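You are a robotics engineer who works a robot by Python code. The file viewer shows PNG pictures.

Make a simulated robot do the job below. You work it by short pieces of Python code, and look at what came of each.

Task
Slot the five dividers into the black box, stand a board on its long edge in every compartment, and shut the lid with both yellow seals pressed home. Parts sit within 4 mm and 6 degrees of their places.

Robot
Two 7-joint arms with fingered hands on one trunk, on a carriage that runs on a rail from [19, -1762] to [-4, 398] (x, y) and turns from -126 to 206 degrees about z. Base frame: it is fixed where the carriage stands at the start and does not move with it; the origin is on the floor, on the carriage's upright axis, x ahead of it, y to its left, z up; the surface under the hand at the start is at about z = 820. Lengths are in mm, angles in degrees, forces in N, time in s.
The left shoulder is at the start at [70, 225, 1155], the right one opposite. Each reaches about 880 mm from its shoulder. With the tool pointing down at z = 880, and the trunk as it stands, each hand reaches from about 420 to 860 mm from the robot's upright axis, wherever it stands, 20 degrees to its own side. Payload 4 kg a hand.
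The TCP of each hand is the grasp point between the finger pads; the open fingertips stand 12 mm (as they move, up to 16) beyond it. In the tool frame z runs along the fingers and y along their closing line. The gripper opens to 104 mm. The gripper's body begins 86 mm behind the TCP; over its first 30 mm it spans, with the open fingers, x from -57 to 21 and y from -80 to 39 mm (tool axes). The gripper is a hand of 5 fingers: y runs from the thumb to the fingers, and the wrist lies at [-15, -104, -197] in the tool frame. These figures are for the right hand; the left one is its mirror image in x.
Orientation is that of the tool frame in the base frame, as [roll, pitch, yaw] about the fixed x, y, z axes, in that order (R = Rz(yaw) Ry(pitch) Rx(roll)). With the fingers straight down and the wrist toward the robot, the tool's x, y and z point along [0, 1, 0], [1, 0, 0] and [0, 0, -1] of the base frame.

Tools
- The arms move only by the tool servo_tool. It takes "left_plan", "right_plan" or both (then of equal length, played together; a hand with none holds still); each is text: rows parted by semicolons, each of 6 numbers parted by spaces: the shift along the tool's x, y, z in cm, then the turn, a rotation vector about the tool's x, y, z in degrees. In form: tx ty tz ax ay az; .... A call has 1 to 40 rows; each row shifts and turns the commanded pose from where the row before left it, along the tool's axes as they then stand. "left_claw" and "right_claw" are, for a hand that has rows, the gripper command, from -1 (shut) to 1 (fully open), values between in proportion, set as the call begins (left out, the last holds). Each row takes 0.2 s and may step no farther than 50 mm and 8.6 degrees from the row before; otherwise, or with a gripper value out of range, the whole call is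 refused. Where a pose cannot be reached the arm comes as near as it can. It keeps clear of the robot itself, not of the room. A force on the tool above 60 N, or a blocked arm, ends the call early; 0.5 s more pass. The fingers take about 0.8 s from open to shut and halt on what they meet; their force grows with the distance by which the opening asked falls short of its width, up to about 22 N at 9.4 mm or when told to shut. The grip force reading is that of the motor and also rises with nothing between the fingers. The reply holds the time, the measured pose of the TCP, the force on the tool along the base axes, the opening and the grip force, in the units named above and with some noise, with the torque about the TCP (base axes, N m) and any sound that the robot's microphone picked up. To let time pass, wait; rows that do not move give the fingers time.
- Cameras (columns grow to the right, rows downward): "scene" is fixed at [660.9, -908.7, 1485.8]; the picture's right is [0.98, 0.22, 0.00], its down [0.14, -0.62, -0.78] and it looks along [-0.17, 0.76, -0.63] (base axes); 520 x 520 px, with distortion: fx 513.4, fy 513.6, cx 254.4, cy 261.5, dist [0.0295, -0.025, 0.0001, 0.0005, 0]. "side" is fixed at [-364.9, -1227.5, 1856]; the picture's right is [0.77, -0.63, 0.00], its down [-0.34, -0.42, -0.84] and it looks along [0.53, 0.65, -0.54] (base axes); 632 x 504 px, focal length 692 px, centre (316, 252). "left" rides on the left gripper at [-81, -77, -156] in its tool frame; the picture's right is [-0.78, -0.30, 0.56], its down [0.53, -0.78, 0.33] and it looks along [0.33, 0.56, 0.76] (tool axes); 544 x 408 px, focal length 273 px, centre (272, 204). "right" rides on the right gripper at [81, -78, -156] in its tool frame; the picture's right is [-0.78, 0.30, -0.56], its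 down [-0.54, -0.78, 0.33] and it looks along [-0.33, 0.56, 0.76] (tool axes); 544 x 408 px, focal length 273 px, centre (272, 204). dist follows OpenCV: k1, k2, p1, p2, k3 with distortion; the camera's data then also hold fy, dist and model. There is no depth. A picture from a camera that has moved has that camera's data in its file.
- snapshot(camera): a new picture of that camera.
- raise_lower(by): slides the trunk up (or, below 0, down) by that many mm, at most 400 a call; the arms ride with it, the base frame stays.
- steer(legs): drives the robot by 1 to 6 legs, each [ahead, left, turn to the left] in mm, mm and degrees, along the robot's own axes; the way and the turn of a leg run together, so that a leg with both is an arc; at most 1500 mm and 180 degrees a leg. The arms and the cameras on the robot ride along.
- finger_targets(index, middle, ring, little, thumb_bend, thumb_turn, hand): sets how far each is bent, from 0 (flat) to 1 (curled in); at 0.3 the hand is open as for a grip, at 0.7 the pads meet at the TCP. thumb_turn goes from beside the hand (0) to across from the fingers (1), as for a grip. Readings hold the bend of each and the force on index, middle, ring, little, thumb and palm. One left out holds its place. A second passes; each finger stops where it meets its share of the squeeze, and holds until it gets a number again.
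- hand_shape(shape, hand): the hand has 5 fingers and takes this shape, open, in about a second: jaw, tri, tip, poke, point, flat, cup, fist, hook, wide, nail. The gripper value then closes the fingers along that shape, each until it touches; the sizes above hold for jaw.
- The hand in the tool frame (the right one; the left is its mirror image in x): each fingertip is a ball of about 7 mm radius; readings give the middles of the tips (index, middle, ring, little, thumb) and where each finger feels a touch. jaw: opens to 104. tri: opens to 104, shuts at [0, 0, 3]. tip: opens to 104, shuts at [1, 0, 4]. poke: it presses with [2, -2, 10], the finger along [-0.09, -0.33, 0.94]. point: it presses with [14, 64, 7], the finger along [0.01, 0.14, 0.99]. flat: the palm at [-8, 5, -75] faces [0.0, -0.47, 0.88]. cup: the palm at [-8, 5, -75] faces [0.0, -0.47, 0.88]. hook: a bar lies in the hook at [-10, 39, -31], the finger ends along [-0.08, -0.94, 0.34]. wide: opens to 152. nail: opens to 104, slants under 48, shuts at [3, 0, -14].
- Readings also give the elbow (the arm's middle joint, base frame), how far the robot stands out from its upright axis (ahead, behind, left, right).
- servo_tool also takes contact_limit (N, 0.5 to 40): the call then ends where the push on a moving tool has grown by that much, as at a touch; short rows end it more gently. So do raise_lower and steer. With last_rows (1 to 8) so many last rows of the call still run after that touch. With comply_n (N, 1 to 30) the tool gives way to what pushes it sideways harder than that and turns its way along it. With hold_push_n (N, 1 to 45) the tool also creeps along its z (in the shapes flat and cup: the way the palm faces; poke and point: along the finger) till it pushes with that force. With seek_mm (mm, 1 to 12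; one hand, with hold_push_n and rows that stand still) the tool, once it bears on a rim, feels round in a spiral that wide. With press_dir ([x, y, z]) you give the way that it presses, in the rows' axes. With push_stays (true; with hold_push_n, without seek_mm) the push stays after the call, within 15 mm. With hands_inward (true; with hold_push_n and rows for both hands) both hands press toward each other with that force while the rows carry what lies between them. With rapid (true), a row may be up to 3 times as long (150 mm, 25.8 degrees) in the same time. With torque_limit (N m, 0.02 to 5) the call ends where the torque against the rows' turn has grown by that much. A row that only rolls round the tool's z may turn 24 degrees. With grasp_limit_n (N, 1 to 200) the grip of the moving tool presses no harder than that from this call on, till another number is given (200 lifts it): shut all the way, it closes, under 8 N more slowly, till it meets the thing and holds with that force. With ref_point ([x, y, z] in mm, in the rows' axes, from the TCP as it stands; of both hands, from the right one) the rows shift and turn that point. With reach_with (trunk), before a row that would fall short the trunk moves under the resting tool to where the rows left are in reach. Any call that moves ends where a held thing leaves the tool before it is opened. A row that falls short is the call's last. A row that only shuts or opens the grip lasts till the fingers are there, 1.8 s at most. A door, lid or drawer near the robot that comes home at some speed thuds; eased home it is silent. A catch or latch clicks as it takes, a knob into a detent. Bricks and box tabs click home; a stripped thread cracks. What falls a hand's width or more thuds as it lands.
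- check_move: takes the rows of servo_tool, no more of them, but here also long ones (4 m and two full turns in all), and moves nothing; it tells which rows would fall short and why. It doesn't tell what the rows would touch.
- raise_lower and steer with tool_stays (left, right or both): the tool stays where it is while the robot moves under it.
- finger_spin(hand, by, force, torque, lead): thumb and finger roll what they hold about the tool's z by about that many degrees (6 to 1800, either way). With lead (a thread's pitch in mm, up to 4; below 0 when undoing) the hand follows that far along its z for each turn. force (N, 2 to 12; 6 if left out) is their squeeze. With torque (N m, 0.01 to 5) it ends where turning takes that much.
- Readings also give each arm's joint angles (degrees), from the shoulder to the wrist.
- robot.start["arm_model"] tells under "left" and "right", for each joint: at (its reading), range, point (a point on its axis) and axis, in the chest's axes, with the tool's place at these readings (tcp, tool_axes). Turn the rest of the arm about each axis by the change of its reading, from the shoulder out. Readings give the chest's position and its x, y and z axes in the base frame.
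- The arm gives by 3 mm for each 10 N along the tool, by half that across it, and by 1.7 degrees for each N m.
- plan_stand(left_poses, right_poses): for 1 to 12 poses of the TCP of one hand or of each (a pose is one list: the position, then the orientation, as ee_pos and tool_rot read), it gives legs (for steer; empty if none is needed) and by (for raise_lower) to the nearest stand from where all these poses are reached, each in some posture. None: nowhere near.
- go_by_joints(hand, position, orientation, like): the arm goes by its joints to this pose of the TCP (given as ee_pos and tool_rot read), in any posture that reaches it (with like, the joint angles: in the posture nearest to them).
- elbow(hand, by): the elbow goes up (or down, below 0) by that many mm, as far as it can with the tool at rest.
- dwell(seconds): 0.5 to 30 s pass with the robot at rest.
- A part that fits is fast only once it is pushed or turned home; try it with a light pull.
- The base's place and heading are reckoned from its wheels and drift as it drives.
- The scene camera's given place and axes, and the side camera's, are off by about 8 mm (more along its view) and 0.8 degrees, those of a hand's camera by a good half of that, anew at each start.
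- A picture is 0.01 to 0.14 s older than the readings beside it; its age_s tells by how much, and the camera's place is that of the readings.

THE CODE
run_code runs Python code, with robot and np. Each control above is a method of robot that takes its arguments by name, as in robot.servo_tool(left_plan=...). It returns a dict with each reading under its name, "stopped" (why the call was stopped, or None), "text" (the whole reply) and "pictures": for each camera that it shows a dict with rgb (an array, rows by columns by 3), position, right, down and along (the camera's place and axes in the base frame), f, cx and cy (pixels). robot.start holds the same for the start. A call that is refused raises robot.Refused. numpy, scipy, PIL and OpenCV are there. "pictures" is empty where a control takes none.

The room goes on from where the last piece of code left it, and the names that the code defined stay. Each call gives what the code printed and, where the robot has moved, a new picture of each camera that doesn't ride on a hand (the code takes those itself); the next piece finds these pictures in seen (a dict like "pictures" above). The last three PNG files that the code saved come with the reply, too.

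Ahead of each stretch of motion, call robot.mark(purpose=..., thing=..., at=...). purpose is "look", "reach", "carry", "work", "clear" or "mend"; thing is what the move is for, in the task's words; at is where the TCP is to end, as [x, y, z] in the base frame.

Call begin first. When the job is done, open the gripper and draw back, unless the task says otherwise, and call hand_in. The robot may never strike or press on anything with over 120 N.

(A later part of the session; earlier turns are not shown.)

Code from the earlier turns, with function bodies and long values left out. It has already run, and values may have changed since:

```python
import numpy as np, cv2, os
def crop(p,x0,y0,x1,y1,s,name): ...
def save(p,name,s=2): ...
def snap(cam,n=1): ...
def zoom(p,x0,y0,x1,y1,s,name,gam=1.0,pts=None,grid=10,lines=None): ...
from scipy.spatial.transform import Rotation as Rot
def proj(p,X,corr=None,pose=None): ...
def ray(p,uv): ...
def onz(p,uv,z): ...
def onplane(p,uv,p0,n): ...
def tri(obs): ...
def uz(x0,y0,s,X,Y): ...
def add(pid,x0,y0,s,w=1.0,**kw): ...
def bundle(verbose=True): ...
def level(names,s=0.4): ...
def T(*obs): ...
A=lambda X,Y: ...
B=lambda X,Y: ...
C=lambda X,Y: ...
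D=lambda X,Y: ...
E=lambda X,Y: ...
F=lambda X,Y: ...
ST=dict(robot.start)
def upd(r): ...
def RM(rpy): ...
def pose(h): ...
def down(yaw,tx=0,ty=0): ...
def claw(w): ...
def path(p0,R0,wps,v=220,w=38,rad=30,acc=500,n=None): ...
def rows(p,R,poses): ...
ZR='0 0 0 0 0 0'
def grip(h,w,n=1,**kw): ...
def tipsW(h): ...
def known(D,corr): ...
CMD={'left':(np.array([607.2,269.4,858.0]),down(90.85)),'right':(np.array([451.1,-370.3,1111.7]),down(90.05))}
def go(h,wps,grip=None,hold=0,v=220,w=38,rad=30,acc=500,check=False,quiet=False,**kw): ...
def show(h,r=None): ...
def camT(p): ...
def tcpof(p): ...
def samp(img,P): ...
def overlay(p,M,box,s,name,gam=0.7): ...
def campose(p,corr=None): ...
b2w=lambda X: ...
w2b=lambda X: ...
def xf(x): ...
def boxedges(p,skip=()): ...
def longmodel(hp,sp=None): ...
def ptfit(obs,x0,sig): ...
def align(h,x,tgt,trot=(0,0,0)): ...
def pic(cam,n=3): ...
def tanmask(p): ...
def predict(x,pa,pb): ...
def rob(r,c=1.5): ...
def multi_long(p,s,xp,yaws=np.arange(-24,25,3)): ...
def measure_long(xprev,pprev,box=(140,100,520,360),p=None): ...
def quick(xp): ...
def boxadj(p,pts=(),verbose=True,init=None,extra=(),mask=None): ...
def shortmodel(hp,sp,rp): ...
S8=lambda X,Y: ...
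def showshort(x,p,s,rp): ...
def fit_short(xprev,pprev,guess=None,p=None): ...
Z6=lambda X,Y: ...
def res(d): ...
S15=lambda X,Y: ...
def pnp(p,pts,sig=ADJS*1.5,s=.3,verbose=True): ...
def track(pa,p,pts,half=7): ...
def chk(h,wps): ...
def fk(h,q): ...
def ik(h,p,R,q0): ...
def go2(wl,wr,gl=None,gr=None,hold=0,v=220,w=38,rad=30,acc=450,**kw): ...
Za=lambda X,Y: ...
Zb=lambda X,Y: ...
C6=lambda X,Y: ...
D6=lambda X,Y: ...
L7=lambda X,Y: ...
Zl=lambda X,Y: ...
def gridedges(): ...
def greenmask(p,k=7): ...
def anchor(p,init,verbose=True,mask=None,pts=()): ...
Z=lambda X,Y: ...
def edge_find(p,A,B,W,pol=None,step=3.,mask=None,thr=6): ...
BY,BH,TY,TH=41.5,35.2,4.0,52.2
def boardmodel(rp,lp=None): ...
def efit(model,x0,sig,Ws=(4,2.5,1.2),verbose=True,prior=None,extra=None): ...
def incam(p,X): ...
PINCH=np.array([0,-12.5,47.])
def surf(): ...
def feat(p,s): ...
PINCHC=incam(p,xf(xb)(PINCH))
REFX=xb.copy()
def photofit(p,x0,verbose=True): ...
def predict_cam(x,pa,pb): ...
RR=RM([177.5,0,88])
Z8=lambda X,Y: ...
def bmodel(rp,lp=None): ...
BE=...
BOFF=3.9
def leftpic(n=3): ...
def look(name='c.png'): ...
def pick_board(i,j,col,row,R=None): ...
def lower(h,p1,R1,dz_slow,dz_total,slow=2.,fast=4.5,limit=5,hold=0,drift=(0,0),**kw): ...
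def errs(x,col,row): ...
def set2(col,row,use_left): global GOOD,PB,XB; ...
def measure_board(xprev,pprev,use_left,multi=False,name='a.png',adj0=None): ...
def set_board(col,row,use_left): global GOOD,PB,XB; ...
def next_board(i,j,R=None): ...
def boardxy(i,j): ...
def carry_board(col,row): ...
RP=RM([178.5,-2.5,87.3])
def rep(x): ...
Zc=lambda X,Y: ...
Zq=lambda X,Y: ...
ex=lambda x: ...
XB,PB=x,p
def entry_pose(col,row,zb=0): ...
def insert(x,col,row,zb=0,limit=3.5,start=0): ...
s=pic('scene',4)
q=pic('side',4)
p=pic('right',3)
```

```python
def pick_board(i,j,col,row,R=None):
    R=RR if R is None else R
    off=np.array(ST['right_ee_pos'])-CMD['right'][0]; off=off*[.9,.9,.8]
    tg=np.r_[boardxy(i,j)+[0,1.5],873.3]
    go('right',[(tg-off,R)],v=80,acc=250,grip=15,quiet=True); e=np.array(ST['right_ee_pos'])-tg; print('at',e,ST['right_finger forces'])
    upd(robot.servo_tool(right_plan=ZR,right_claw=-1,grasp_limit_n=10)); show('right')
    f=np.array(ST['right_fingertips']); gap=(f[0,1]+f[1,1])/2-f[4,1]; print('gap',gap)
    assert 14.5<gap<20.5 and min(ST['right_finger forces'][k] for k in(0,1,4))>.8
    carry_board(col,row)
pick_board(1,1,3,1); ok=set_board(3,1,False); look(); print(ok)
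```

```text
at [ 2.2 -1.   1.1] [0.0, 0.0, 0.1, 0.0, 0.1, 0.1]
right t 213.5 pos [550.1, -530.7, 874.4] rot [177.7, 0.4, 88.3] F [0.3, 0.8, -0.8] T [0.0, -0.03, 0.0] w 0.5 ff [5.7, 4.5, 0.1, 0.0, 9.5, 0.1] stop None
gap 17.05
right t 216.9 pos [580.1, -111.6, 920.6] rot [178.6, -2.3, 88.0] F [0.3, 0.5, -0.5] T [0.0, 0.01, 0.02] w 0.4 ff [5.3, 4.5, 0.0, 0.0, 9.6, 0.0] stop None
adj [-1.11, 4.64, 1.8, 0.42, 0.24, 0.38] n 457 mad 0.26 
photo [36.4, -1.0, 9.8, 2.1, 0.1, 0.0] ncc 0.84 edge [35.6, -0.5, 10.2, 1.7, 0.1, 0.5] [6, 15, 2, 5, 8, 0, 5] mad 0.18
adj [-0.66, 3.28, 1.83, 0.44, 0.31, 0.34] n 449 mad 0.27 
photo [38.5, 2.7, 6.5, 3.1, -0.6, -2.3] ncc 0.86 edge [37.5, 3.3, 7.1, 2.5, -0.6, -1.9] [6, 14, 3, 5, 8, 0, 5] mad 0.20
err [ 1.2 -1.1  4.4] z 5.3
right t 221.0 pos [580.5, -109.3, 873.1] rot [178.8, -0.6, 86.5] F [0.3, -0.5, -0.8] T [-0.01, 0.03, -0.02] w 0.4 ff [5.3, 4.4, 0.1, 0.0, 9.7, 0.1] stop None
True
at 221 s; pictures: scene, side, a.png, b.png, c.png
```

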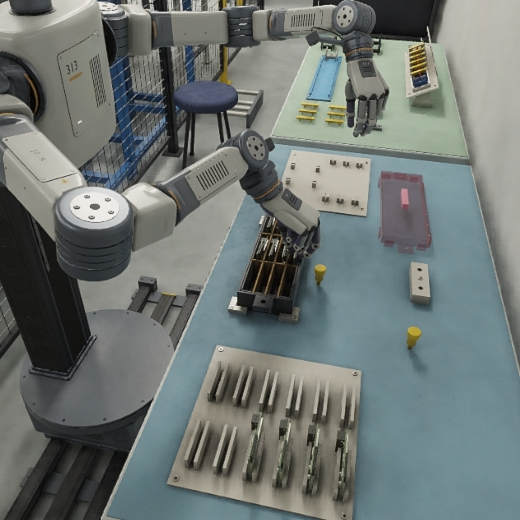

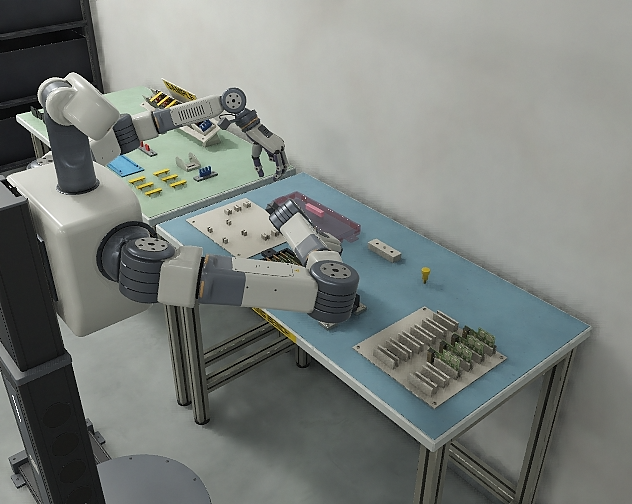

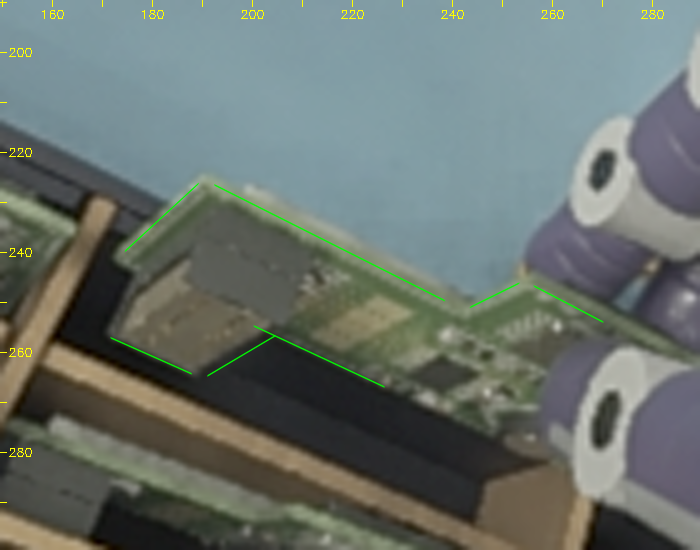

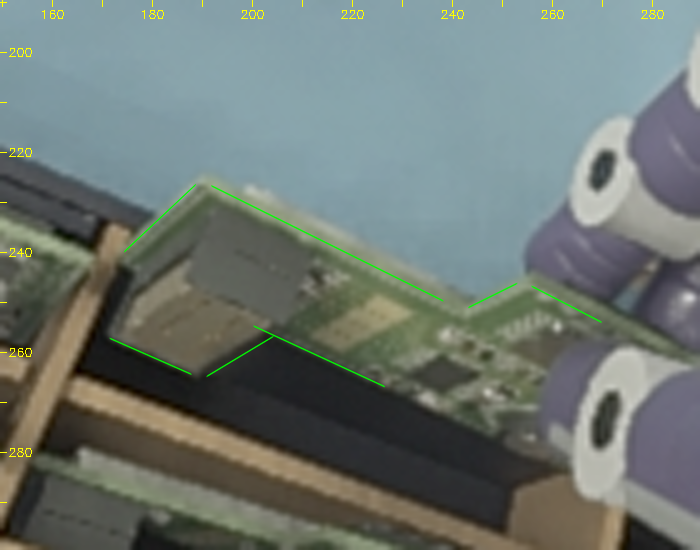

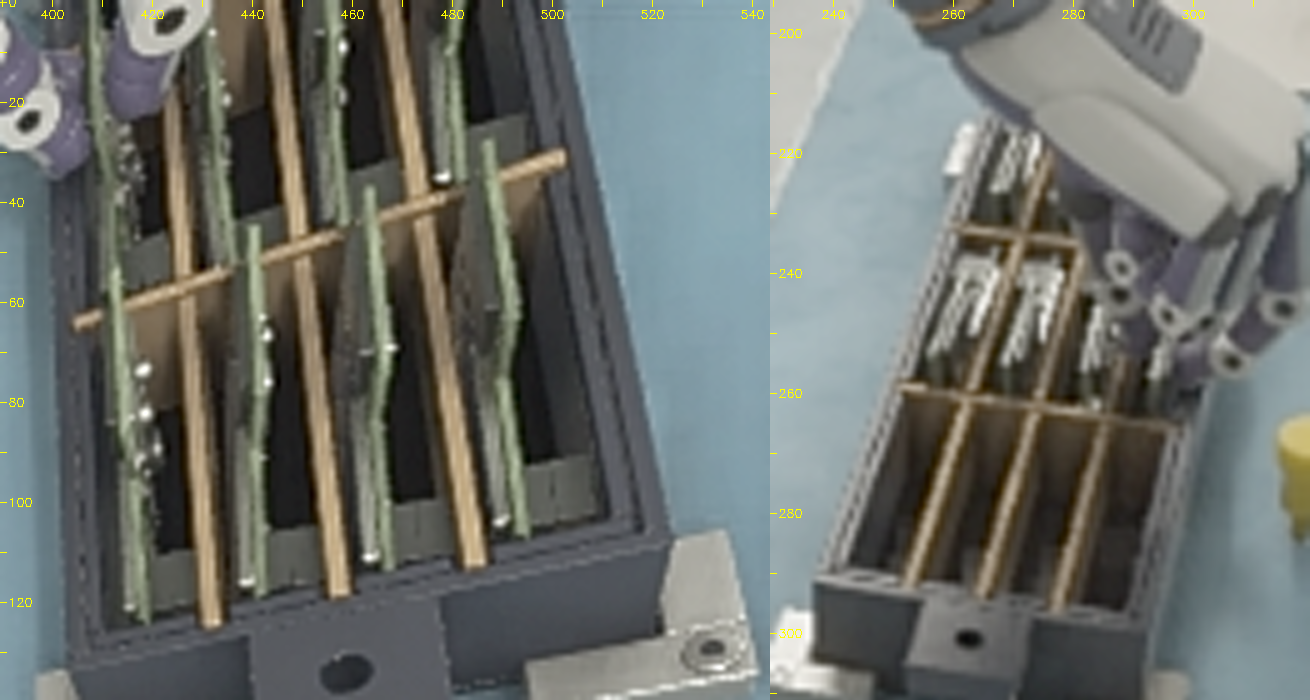

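```python
next_board(2,1); print(np.array(ST['right_ee_pos'])-CMD['right'][0]); look('c.png')
pick_board(2,1,0,2); ok=set_board(0,2,False); print(ok)
```

```text
open [0.1, 0.0, 0.0, 0.0, 0.1, 0.1] [0.3, -0.3, -0.7] gap 22.599999999999998
right t 225.6 pos [594.5, -531.5, 897.0] rot [177.9, 0.6, 88.3] F [-0.3, -0.1, -0.1] T [-0.01, 0.04, -0.01] w 8.5 ff [0.0, 0.1, 0.0, 0.1, 0.1, 0.1] stop None
[ 6.9 -0.4  2. ]
at [ 0.  -1.2  1. ] [0.0, 0.0, 0.1, 0.0, 0.0, 0.0]
right t 228.1 pos [587.7, -530.8, 874.1] rot [177.9, 0.6, 88.3] F [1.4, 0.9, -1.0] T [-0.01, 0.0, 0.01] w 3.1 ff [3.8, 5.5, 0.0, 0.2, 8.4, 0.0] stop None
gap 16.1
right t 231.4 pos [517.4, -200.1, 920.1] rot [179.0, -1.9, 87.8] F [-0.7, 0.4, -0.4] T [0.0, 0.01, 0.0] w 1.7 ff [4.4, 5.2, 0.1, 0.0, 9.5, 0.0] stop None
adj [-1.77, 3.6, 2.49, 0.34, 0.2, 0.29] n 350 mad 0.17 
photo [-25.6, -85.7, 10.1, 5.0, 0.8, -4.6] ncc 0.92 edge [-26.0, -87.0, 10.0, 3.2, 1.2, -5.8] [7, 17, 2, 5, 9, 3, 5] mad 0.29
adj [-0.46, 2.95, 1.88, 0.31, 0.21, 0.21] n 332 mad 0.18 
photo [-30.6, -87.3, 6.0, 3.5, 0.4, -2.8] ncc 0.91 edge [-31.4, -88.2, 6.0, 2.4, 1.5, -3.3] [7, 17, 2, 5, 8, 1, 5] mad 0.13
err [ 0.  -4.   3.3] z 4.3
right t 235.6 pos [512.8, -201.9, 876.3] rot [176.2, 0.5, 94.2] F [0.0, 0.1, -1.6] T [0.01, 0.03, -0.03] w 1.7 ff [4.1, 5.1, 0.1, 0.0, 9.0, 0.1] stop None
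True
at 236 s; pictures: scene, side, c.png, a.png, b.png
```

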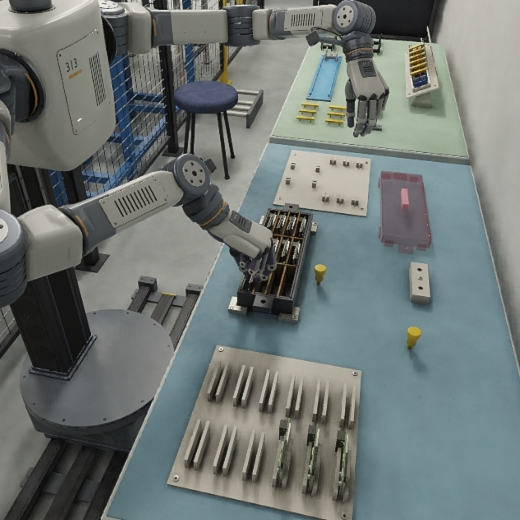

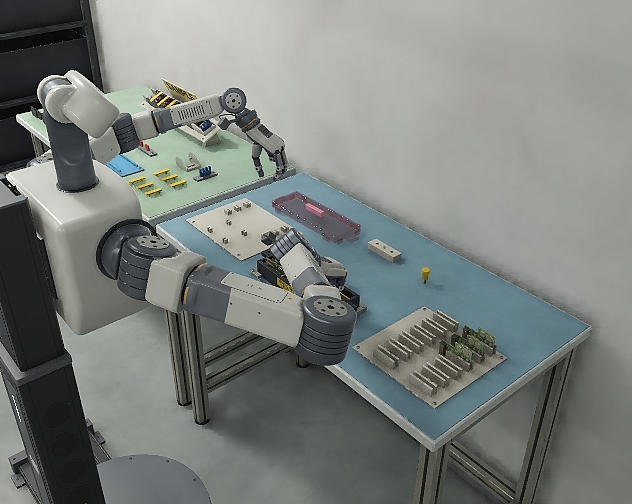

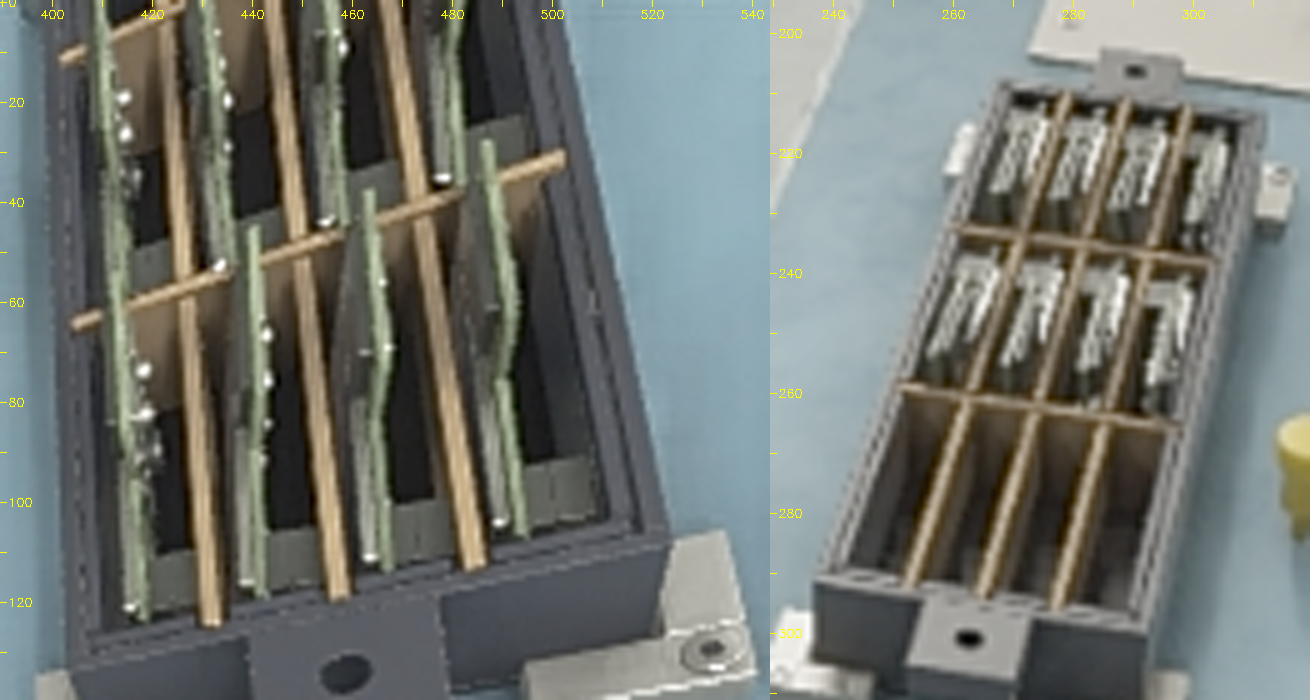

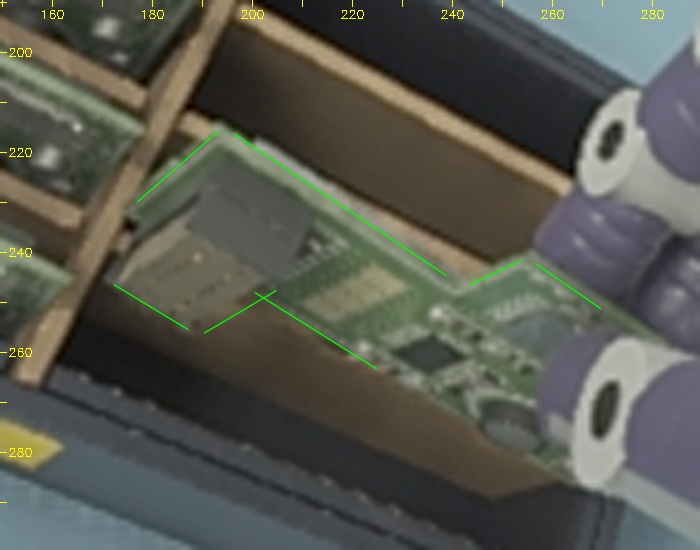

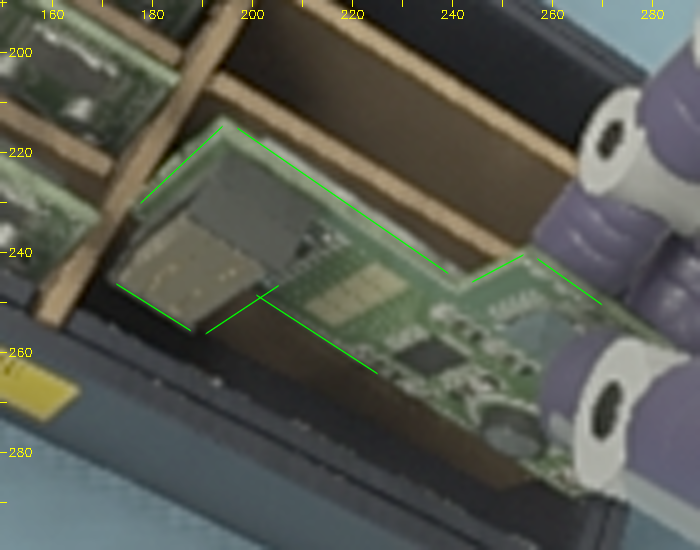

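```python
p=pic('right',3); zoom(p,130,170,330,330,4,'a.png',.8)
for i in (3,4,5):
    for yw in (88,86,84,82,80):
        R=RM([177.5,0,yw]); t=chk('right',[(np.r_[boardxy(i,1),922],R),(np.r_[boardxy(i,1),873],R),(np.r_[boardxy(i,1),940],R)])
        print(i,yw,t[:230].replace('\n',' | '))
```

```text
3 88 every row is in reach | right fingertips at the last pose, as now bent (base frame): [[642.0, -523.0, 939.0], [640.0, -539.0, 939.0], [625.0, -555.0, 1007.0], [623.0, -567.0, 1012.0], [625.0, -531.0, 939.0]]
3 86 every row is in reach | right fingertips at the last pose, as now bent (base frame): [[643.0, -523.0, 939.0], [640.0, -539.0, 939.0], [624.0, -555.0, 1007.0], [622.0, -567.0, 1012.0], [625.0, -530.0, 939.0]]
3 84 every row is in reach | right fingertips at the last pose, as now bent (base frame): [[643.0, -524.0, 939.0], [639.0, -539.0, 939.0], [623.0, -554.0, 1007.0], [621.0, -566.0, 1012.0], [625.0, -530.0, 939.0]]
3 82 every row is in reach | right fingertips at the last pose, as now bent (base frame): [[643.0, -524.0, 939.0], [639.0, -540.0, 939.0], [622.0, -554.0, 1007.0], [619.0, -566.0, 1012.0], [625.0, -530.0, 939.0]]
3 80 every row is in reach | right fingertips at the last pose, as now bent (base frame): [[643.0, -524.0, 939.0], [639.0, -540.0, 939.0], [621.0, -554.0, 1007.0], [618.0, -565.0, 1012.0], [625.0, -530.0, 939.0]]
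4 88 right hand would fall short: row 1, 2, 3 (row 1: joint 7 at its end (1 is at the shoulder); short by 13.0 mm and 1.0 degrees; another posture of the arm reaches the last pose; with reach_with the robot looks for a place from which
4 86 right hand would fall short: row 1, 2, 3 (row 1: joint 7 at its end (1 is at the shoulder); short by 7.0 mm and 0.0 degrees; another posture of the arm reaches the last pose; with reach_with the robot looks for a place from which 
4 84 every row is in reach | right fingertips at the last pose, as now bent (base frame): [[683.0, -523.0, 939.0], [679.0, -539.0, 939.0], [663.0, -554.0, 1007.0], [661.0, -565.0, 1012.0], [665.0, -529.0, 939.0]]
4 82 every row is in reach | right fingertips at the last pose, as now bent (base frame): [[683.0, -523.0, 939.0], [679.0, -539.0, 939.0], [662.0, -553.0, 1007.0], [659.0, -565.0, 1012.0], [665.0, -529.0, 939.0]]
4 80 every row is in reach | right fingertips at the last pose, as now bent (base frame): [[683.0, -524.0, 939.0], [679.0, -539.0, 939.0], [661.0, -553.0, 1007.0], [658.0, -564.0, 1012.0], [665.0, -529.0, 939.0]]
5 88 right hand would fall short: row 1, 2, 3 (row 1: joint 7 at its end (1 is at the shoulder); short by 43.0 mm and 1.0 degrees; another posture of the arm reaches the last pose; with reach_with the robot looks for a place from which
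5 86 right hand would fall short: row 1, 2, 3 (row 1: joint 7 at its end (1 is at the shoulder); short by 30.0 mm and 1.0 degrees; another posture of the arm reaches the last pose; with reach_with the robot looks for a place from which
5 84 right hand would fall short: row 1, 2, 3 (row 1: joint 7 at its end (1 is at the shoulder); short by 17.0 mm and 0.0 degrees; another posture of the arm reaches the last pose; with reach_with the robot looks for a place from which
5 82 right hand would fall short: row 1, 2, 3 (row 1: joint 7 at its end (1 is at the shoulder); short by 4.0 mm and 0.0 degrees; another posture of the arm reaches the last pose; with reach_with the robot looks for a place from which 
5 80 every row is in reach | right fingertips at the last pose, as now bent (base frame): [[723.0, -523.0, 938.0], [719.0, -538.0, 939.0], [701.0, -552.0, 1007.0], [698.0, -564.0, 1012.0], [705.0, -528.0, 939.0]]
at 236 s; pictures: scene, side, a.png
```

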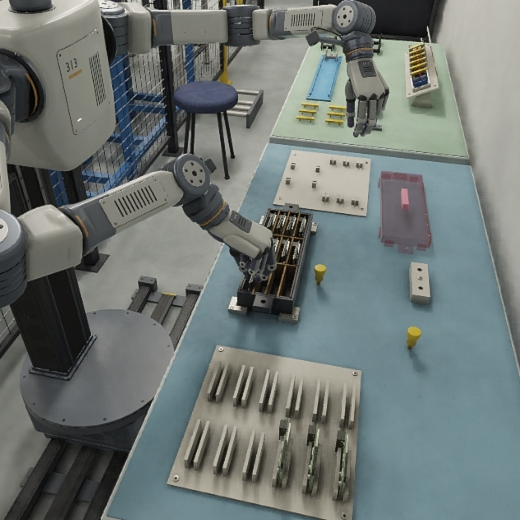

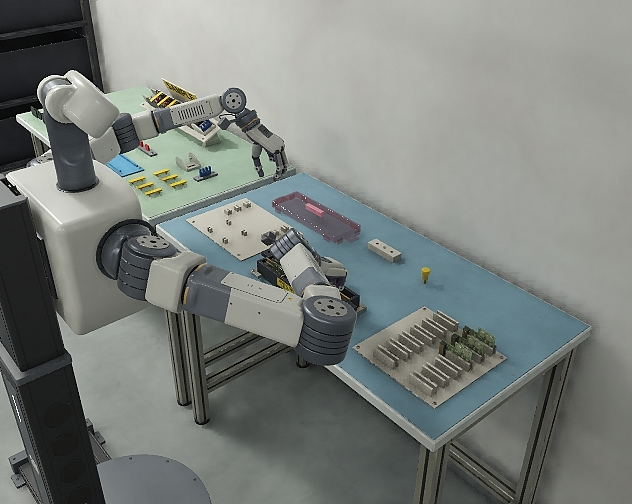

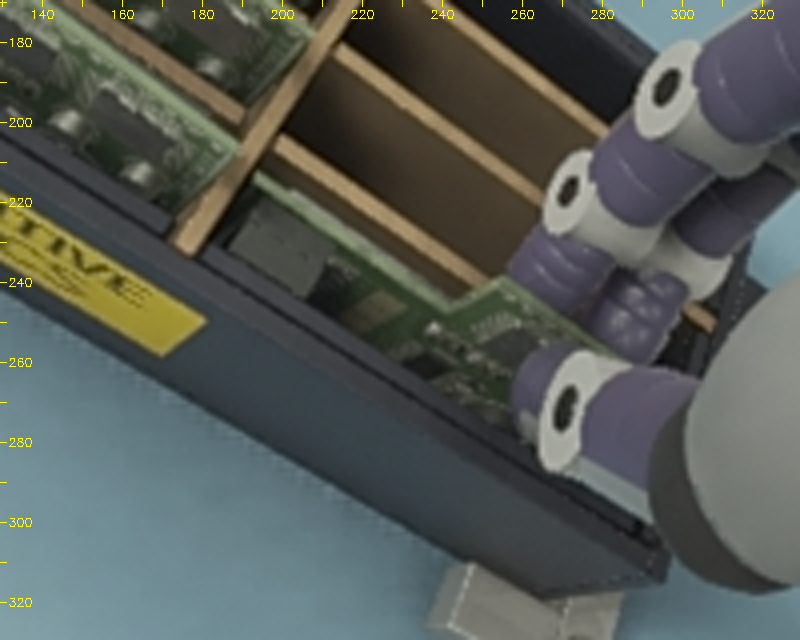

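```python
R3=RM([177.5,0,87])
next_board(3,1,R3); print(np.array(ST['right_ee_pos'])-CMD['right'][0], ST['right_joint angles']); look('c.png')
pick_board(3,1,1,2,R3); ok=set_board(1,2,False); print(ok)
p=pic('right',3); zoom(p,130,170,330,330,4,'d.png',.8)
```

```text
open [0.1, 0.0, 0.0, 0.0, 0.0, 0.1] [0.1, -0.3, -0.4] gap 23.1
right t 239.6 pos [633.2, -532.0, 898.8] rot [177.4, 0.8, 87.6] F [0.5, 0.2, 0.0] T [0.03, -0.04, -0.02] w 10.5 ff [0.0, 0.1, 0.1, 0.0, 0.0, 0.0] stop None
[ 5.6 -1.4  3.8] [75.9, 70.1, -81.6, 73.5, -99.1, 44.6, -171.9]
at [ 0.6  0.1 -0.5] [0.0, 0.0, 0.0, 0.0, 0.0, 0.0]
right t 242.3 pos [628.5, -528.8, 873.0] rot [177.4, 0.7, 87.7] F [0.2, 0.3, -0.3] T [-0.01, -0.02, 0.01] w 3.7 ff [4.2, 4.3, 0.0, 0.0, 8.3, 0.0] stop None
gap 16.85
right t 245.3 pos [538.6, -199.6, 919.7] rot [178.9, -1.8, 87.6] F [0.4, -0.2, -0.4] T [0.01, 0.04, -0.01] w 3.5 ff [4.2, 4.1, 0.0, 0.0, 8.3, 0.0] stop None
adj [-1.72, 3.11, 1.76, 0.16, 0.27, 0.25] n 378 mad 0.17 
photo [-4.7, -88.5, 10.9, 1.5, 0.0, -1.8] ncc 0.92 edge [-3.2, -90.0, 11.3, -0.2, -1.8, -1.4] [6, 16, 1, 5, 9, 1, 3] mad 0.30
adj [-1.75, 2.99, 1.58, 0.24, 0.34, 0.22] n 382 mad 0.15 
photo [-8.6, -89.1, 6.4, 3.6, -0.3, -2.8] ncc 0.89 edge [-10.5, -89.7, 7.1, 2.6, 2.5, -3.2] [6, 17, 2, 5, 5, 0, 5] mad 0.18
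err [-1.3 -5.3  1.8] z 5.2
right t 249.4 pos [533.5, -199.3, 876.2] rot [178.0, -2.6, 90.0] F [0.9, 0.5, -1.1] T [0.01, 0.0, -0.01] w 3.4 ff [4.6, 3.6, 0.0, 0.1, 7.9, 0.0] stop None
True
at 250 s; pictures: scene, side, a.png, b.png, d.png
```

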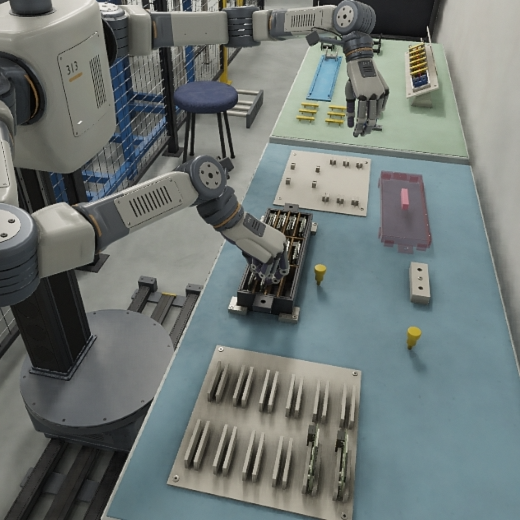

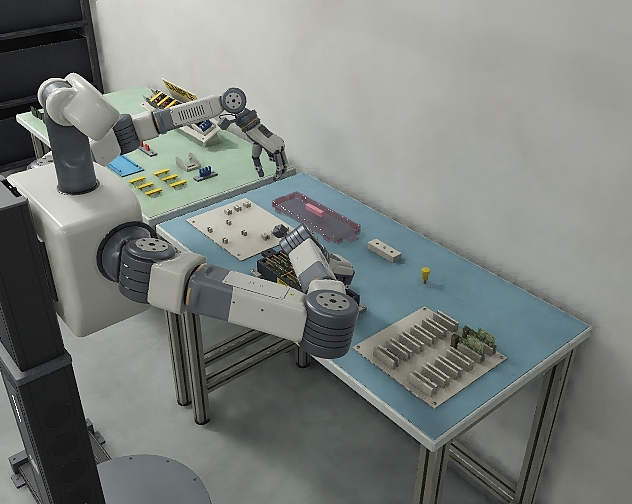

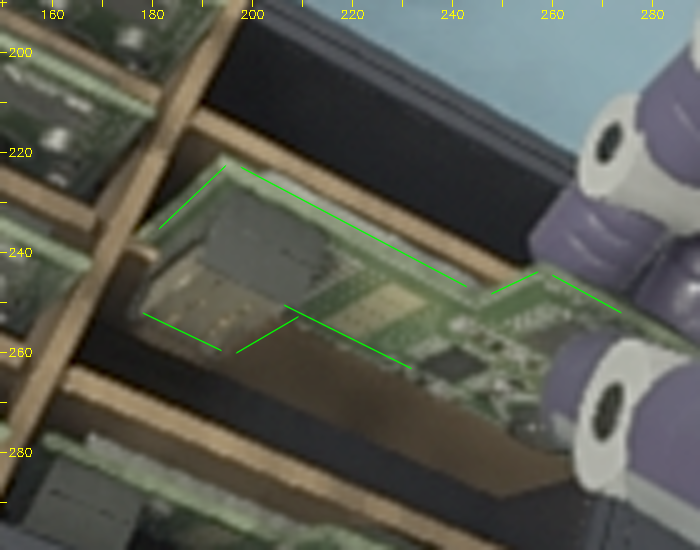

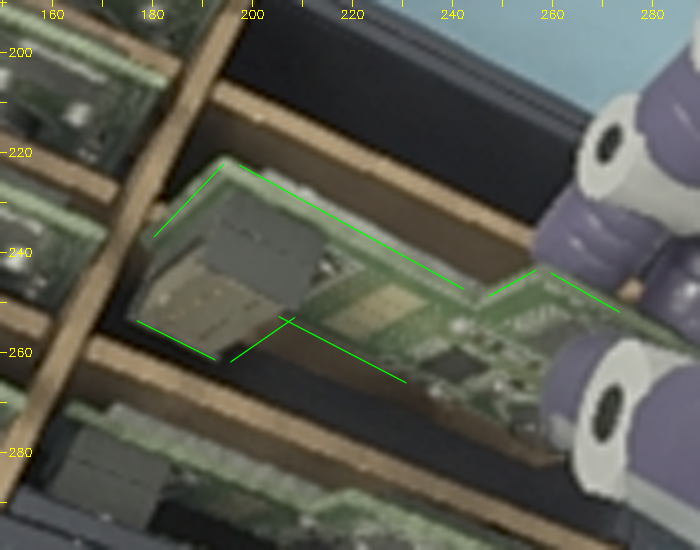

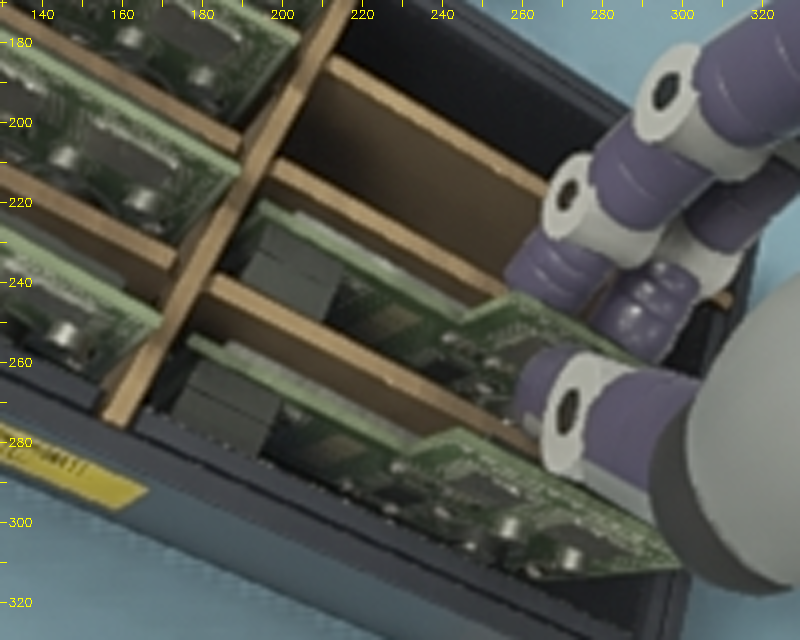

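```python
import re
for i in (4,5):
  for rl,pt,yw in [(177.5,0,83),(177.5,5,86),(177.5,-5,86),(177.5,8,84),(177.5,-8,84),(172,0,86),(183,0,86),(177.5,0,80)]:
        R=RM([rl,pt,yw]); o=np.array([-3,1,-3]); t=chk('right',[(np.r_[boardxy(i,1),922]+o,R),(np.r_[boardxy(i,1),873]+o,R),(np.r_[boardxy(i,1),940]+o,R)])
        m=re.search(r'short by [^;]*',t); print(i,(rl,pt,yw),m.group(0) if m else 'OK')
print(robot.start['arm_model']['right'])
```

```text
4 (177.5, 0, 83) OK
4 (177.5, 5, 86) OK
4 (177.5, -5, 86) short by 20.0 mm and 0.0 degrees
4 (177.5, 8, 84) OK
4 (177.5, -8, 84) short by 15.0 mm and 0.0 degrees
4 (172, 0, 86) OK
4 (183, 0, 86) short by 17.0 mm and 0.0 degrees
4 (177.5, 0, 80) OK
5 (177.5, 0, 83) short by 38.0 mm and 1.0 degrees
5 (177.5, 5, 86) short by 9.0 mm and 0.0 degrees
5 (177.5, -5, 86) short by 42.0 mm and 0.0 degrees
5 (177.5, 8, 84) OK
5 (177.5, -8, 84) short by 38.0 mm and 1.0 degrees
5 (172, 0, 86) short by 11.0 mm and 0.0 degrees
5 (183, 0, 86) short by 40.0 mm and 1.0 degrees
5 (177.5, 0, 80) OK
{'at': [59.53, 79.27, -25.23, 122.0, -99.65, 93.27, -143.94], 'range': [[-66.0, 170.0], [-23.0, 147.0], [-147.0, 147.0], [2.0, 144.0], [-164.0, 164.0], [-115.0, 115.0], [-172.0, 172.0]], 'point': [[70.0, -155.0, 0.0], [70.0, -225.0, 0.0], [86.3, -325.2, -9.6], [140.9, -557.5, -20.8], [214.8, -513.1, 38.0], [347.6, -385.1, 153.6], [380.7, -385.2, 109.7]], 'axis': [[0.0, -1.0, 0.0], [-0.5071, 0.0, -0.8619], [0.1604, -0.9825, -0.0944], [-0.5498, -0.1684, 0.8181], [0.6101, 0.588, 0.5311], [-0.4703, 0.8082, -0.3546], [0.6019, -0.0001, -0.7986]], 'slides': [False, False, False, False, False, False, False], 'tcp': [452.0, -370.2, -43.7], 'tool_axes': [[-0.0002, 1.0, -0.0003], [1.0, 0.0002, 0.0], [0.0, -0.0003, -1.0]]}
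at 250 s; pictures: scene, side
```

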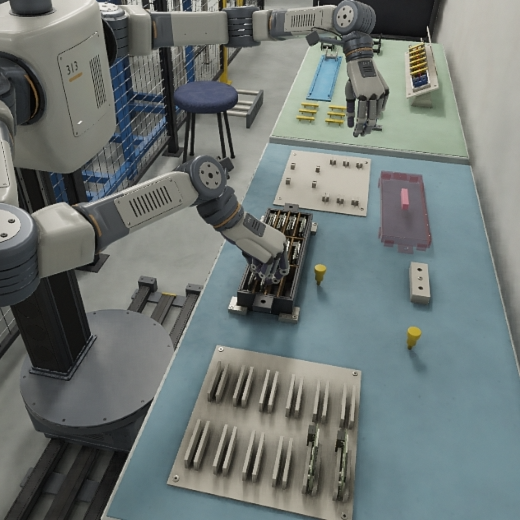

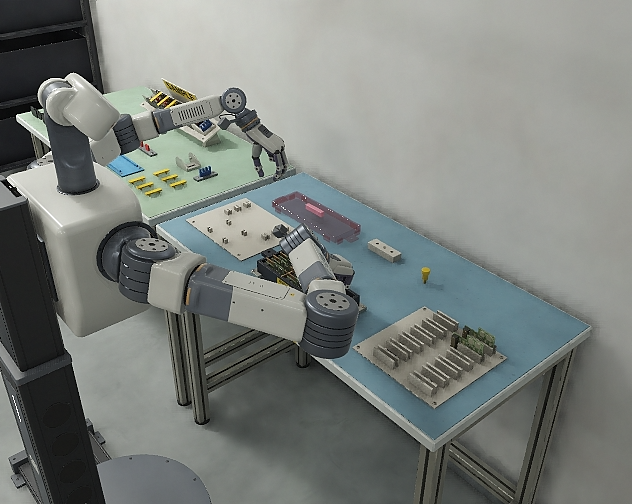

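```python
R4=RM([176.5,2,85]); o=np.array([-3,1,-3]); i=4
t=chk('right',[(np.r_[boardxy(i,1),922],R4),(np.r_[boardxy(i,1),873]+o,R4),(np.r_[boardxy(i,1),940],R4)]); print(t[:100]); assert t.startswith('every')
RP0=RP
RP=RP0*Rot.from_rotvec((RR.inv()*R4).as_rotvec()*.8); print(RP.as_euler('xyz',degrees=True))
next_board(4,1,R4); print(np.array(ST['right_ee_pos'])-CMD['right'][0], ST['right_joint angles']); look('c.png')
pick_board(4,1,2,2,R4); ok=set_board(2,2,False); print(ok)
p=pic('right',3); zoom(p,130,170,330,330,4,'d.png',.8)
```

```text
every row is in reach
right fingertips at the last pose, as now bent (base frame): [[682.0, -523.0, 
[177.8  -0.9  84.9]
open [0.0, 0.0, 0.0, 0.0, 0.1, 0.0] [0.4, -0.4, 0.7] gap 21.049999999999997
right t 254.2 pos [673.2, -529.8, 897.8] rot [176.7, 2.6, 85.5] F [0.4, 0.4, -0.1] T [0.0, 0.0, 0.03] w 9.4 ff [0.1, 0.1, 0.0, 0.0, 0.1, 0.0] stop None
[5.6 0.4 2.8] [78.5, 63.1, -83.1, 65.4, -102.2, 45.3, -170.5]
at [ 0.2 -0.7 -0.7] [0.1, 0.0, 0.0, 0.0, 0.1, 0.1]
right t 256.9 pos [668.1, -529.5, 872.5] rot [176.7, 2.6, 85.5] F [1.4, -0.4, -0.9] T [0.01, -0.02, -0.01] w 3.5 ff [4.7, 4.2, 0.1, 0.1, 8.3, 0.0] stop None
gap 17.45
right t 260.0 pos [560.3, -201.0, 923.2] rot [178.2, -0.3, 85.7] F [0.5, -0.6, 0.2] T [-0.02, 0.0, 0.0] w 4.5 ff [4.6, 3.9, 0.0, 0.1, 8.5, 0.0] stop None
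adj [-2.04, 2.0, 0.94, 0.1, 0.42, 0.2] n 366 mad 0.23 
photo [16.6, -86.2, 14.0, 4.0, 0.3, -1.2] ncc 0.89 edge [17.3, -86.6, 14.3, 3.3, -0.3, -0.8] [7, 17, 2, 5, 8, 5, 5] mad 0.26
adj [-2.53, 1.85, 2.81, -0.03, 0.39, 0.2] n 372 mad 0.21 
photo [15.5, -89.7, 5.0, 2.5, -0.8, -3.0] ncc 0.89 edge [14.3, -88.7, 5.8, 3.8, 1.1, -2.2] [7, 17, 3, 4, 8, 3, 5] mad 0.16
err [ 0.4 -2.3  2.9] z 3.0
right t 263.2 pos [556.8, -201.4, 894.3] rot [176.7, 2.7, 85.3] F [-0.3, -0.8, 0.6] T [-0.02, -0.03, 0.02] w 4.0 ff [4.7, 4.0, 0.0, 0.0, 8.8, 0.0] stop stopped in row 9 (right hand): the force on the tool changed by as much as was asked; the commanded pose now lies on the row's line, as far along as the tool got
   > stopped in row 9 (right hand): the force on the tool changed by as much as was asked; the commanded pose now lies on the row's line, as far along as the tool got
False
at 263 s; pictures: scene, side, a.png, b.png, d.png
```

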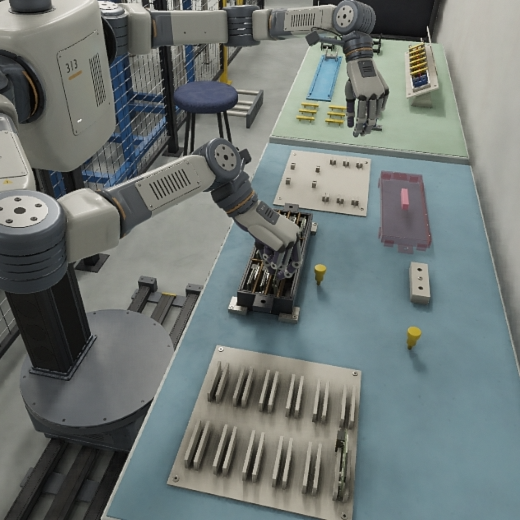

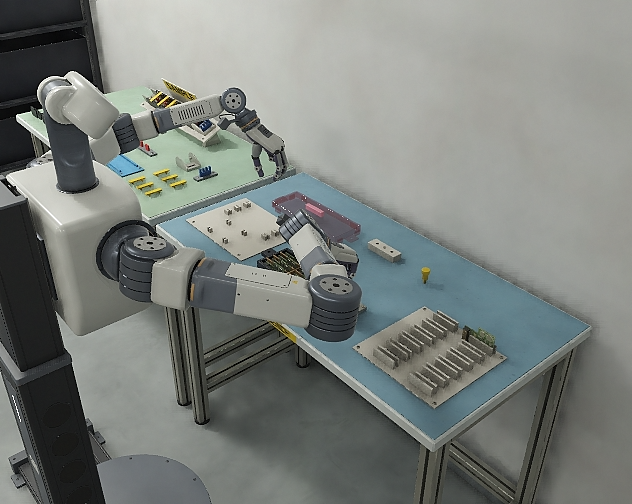

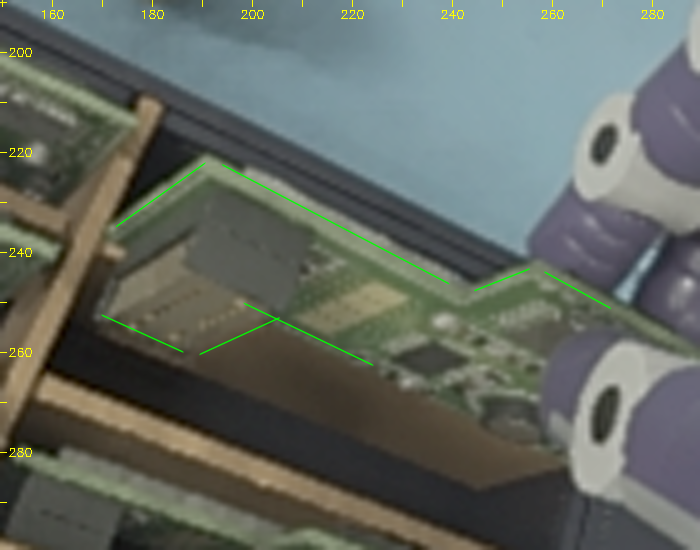

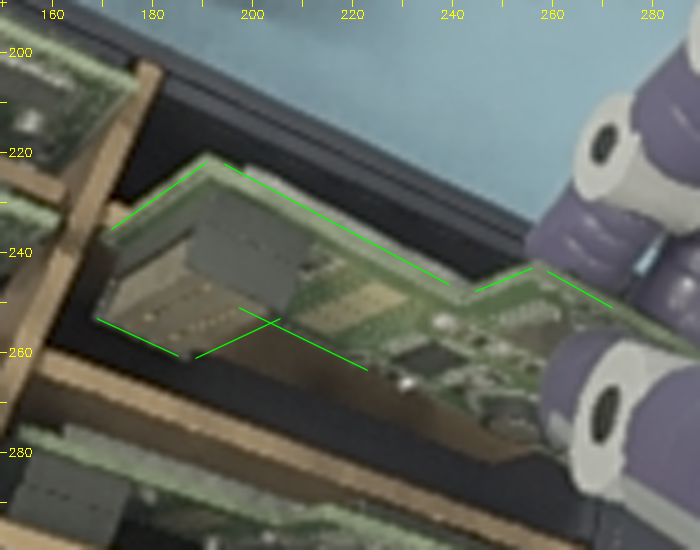

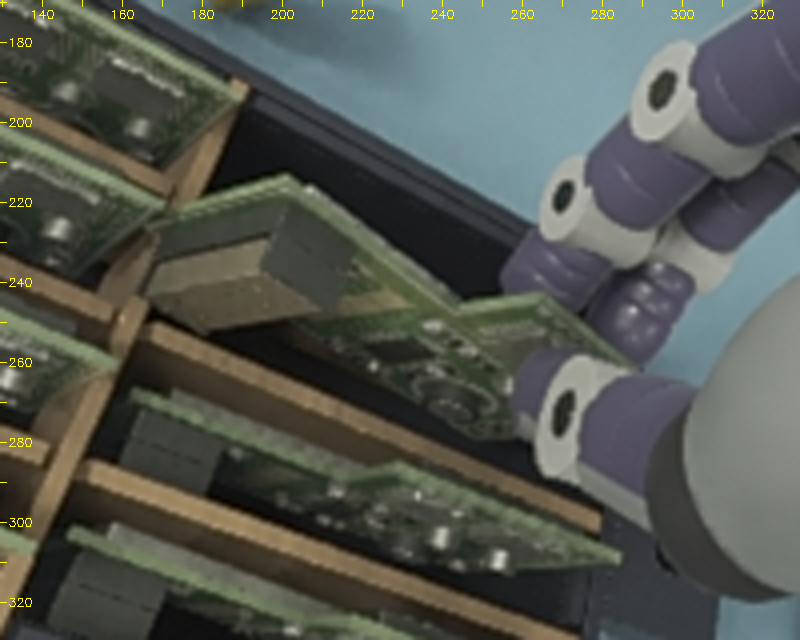

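```python
print(BY,PINCHC)
p=pic('right',4); PB2=p; print(anchor(p,PB['adj'])); zoom(p,155,200,295,295,8,'a.png',.65)
s=pic('scene',4); q=leftpic(); zoom(s,235,230,315,310,10,'b.png',.6)
```

```text
41.5 [  2.2  35.  176.4]
adj [0.12, 2.73, 2.7, 0.15, 0.25, 0.34] n 377 mad 0.25 
0.25478701372856144
at 263 s; pictures: a.png, b.png
```

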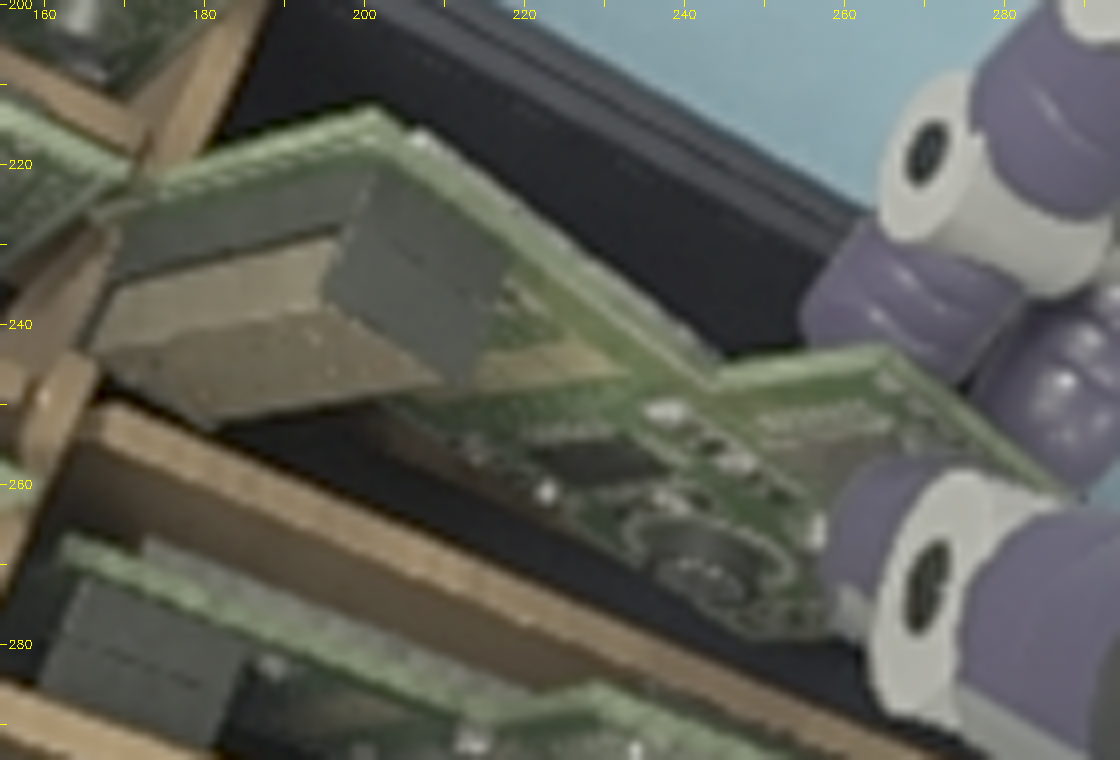

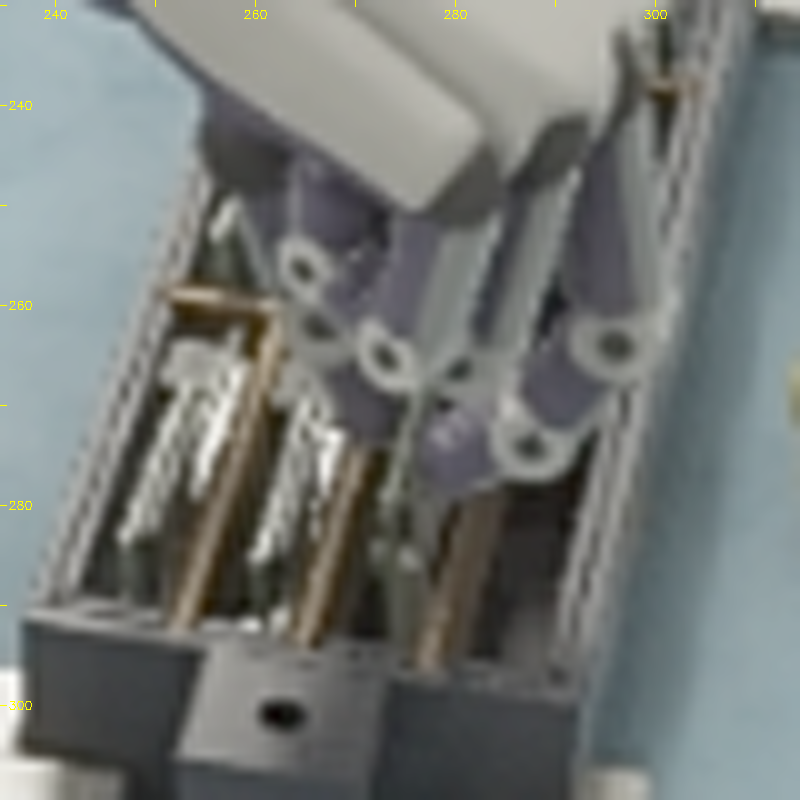

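```python
p=PB2; xp=predict_cam(XB,PB,p); res=[]
for dr in (10,16,22,28):
  for dy in (-4,0,4):
    a=xp[3:]+[dr,0,dy]; x_=np.r_[w2b(xf(xp)(PINCH))-Rot.from_euler('xyz',a,degrees=True).apply(PINCH),a]
    res.append(photofit(p,x_,False))
res.sort(key=lambda c:-c[1])
for r_ in res[:4]: print(np.round(r_[0],1),round(r_[1],2))
x=res[0][0]
ex=lambda x:(incam(p,xf(x)(PINCH))-PINCHC)/1.5
x2=efit(bmodel(p),x,[3]*6,Ws=(2.5,2.2,1.6),verbose=False,extra=ex); print(np.round(x2,1)); rep(x2)
overlay(p,bmodel(p)(x2),(155,200,295,295),8,'a.png',.65)
print([ (np.array(a).tolist(),np.array(b).tolist()) for a,b,_,_ in BE])
```

```text
[ 20.4 -89.3 -14.8   6.4  -6.9  -7.1] 0.72
[ 19.8 -87.7 -14.2   8.5  -6.3  -6.3] 0.72
[ 19.8 -87.6 -14.2   8.7  -6.1  -5.9] 0.71
[ 20.2 -88.4 -14.3   7.8  -6.5  -5.5] 0.71
[ 19.3 -88.6 -13.5   8.3  -7.9  -9.1]
+y bottom [ 24.9 -47.9  -7.6]
-y bottom [  13.5 -130.2  -19.6]
conn [ 11.8 -55.6  -8.6]
shield +y [ 27.1 -55.3  -4.1]
shield -y [  17.6 -124.   -14.1]
[([0.0, 41.5, 3.0], [0.0, 41.5, 33.7]), ([0.0, 40.0, 35.5], [0.0, 7.0, 35.5]), ([0.0, 4.0, 37.2], [0.0, 4.0, 49.7]), ([0.0, 2.5, 50.900000000000006], [0.0, -8.0, 50.900000000000006]), ([-0.8, -2.0, 0.0], [-0.8, 20.0, 0.0]), ([-11.4, 24.3, 29.0], [-11.4, 24.3, 4.0]), ([-11.4, 26.0, 2.0], [-11.4, 38.0, 2.0])]
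at 263 s; pictures: a.png
```

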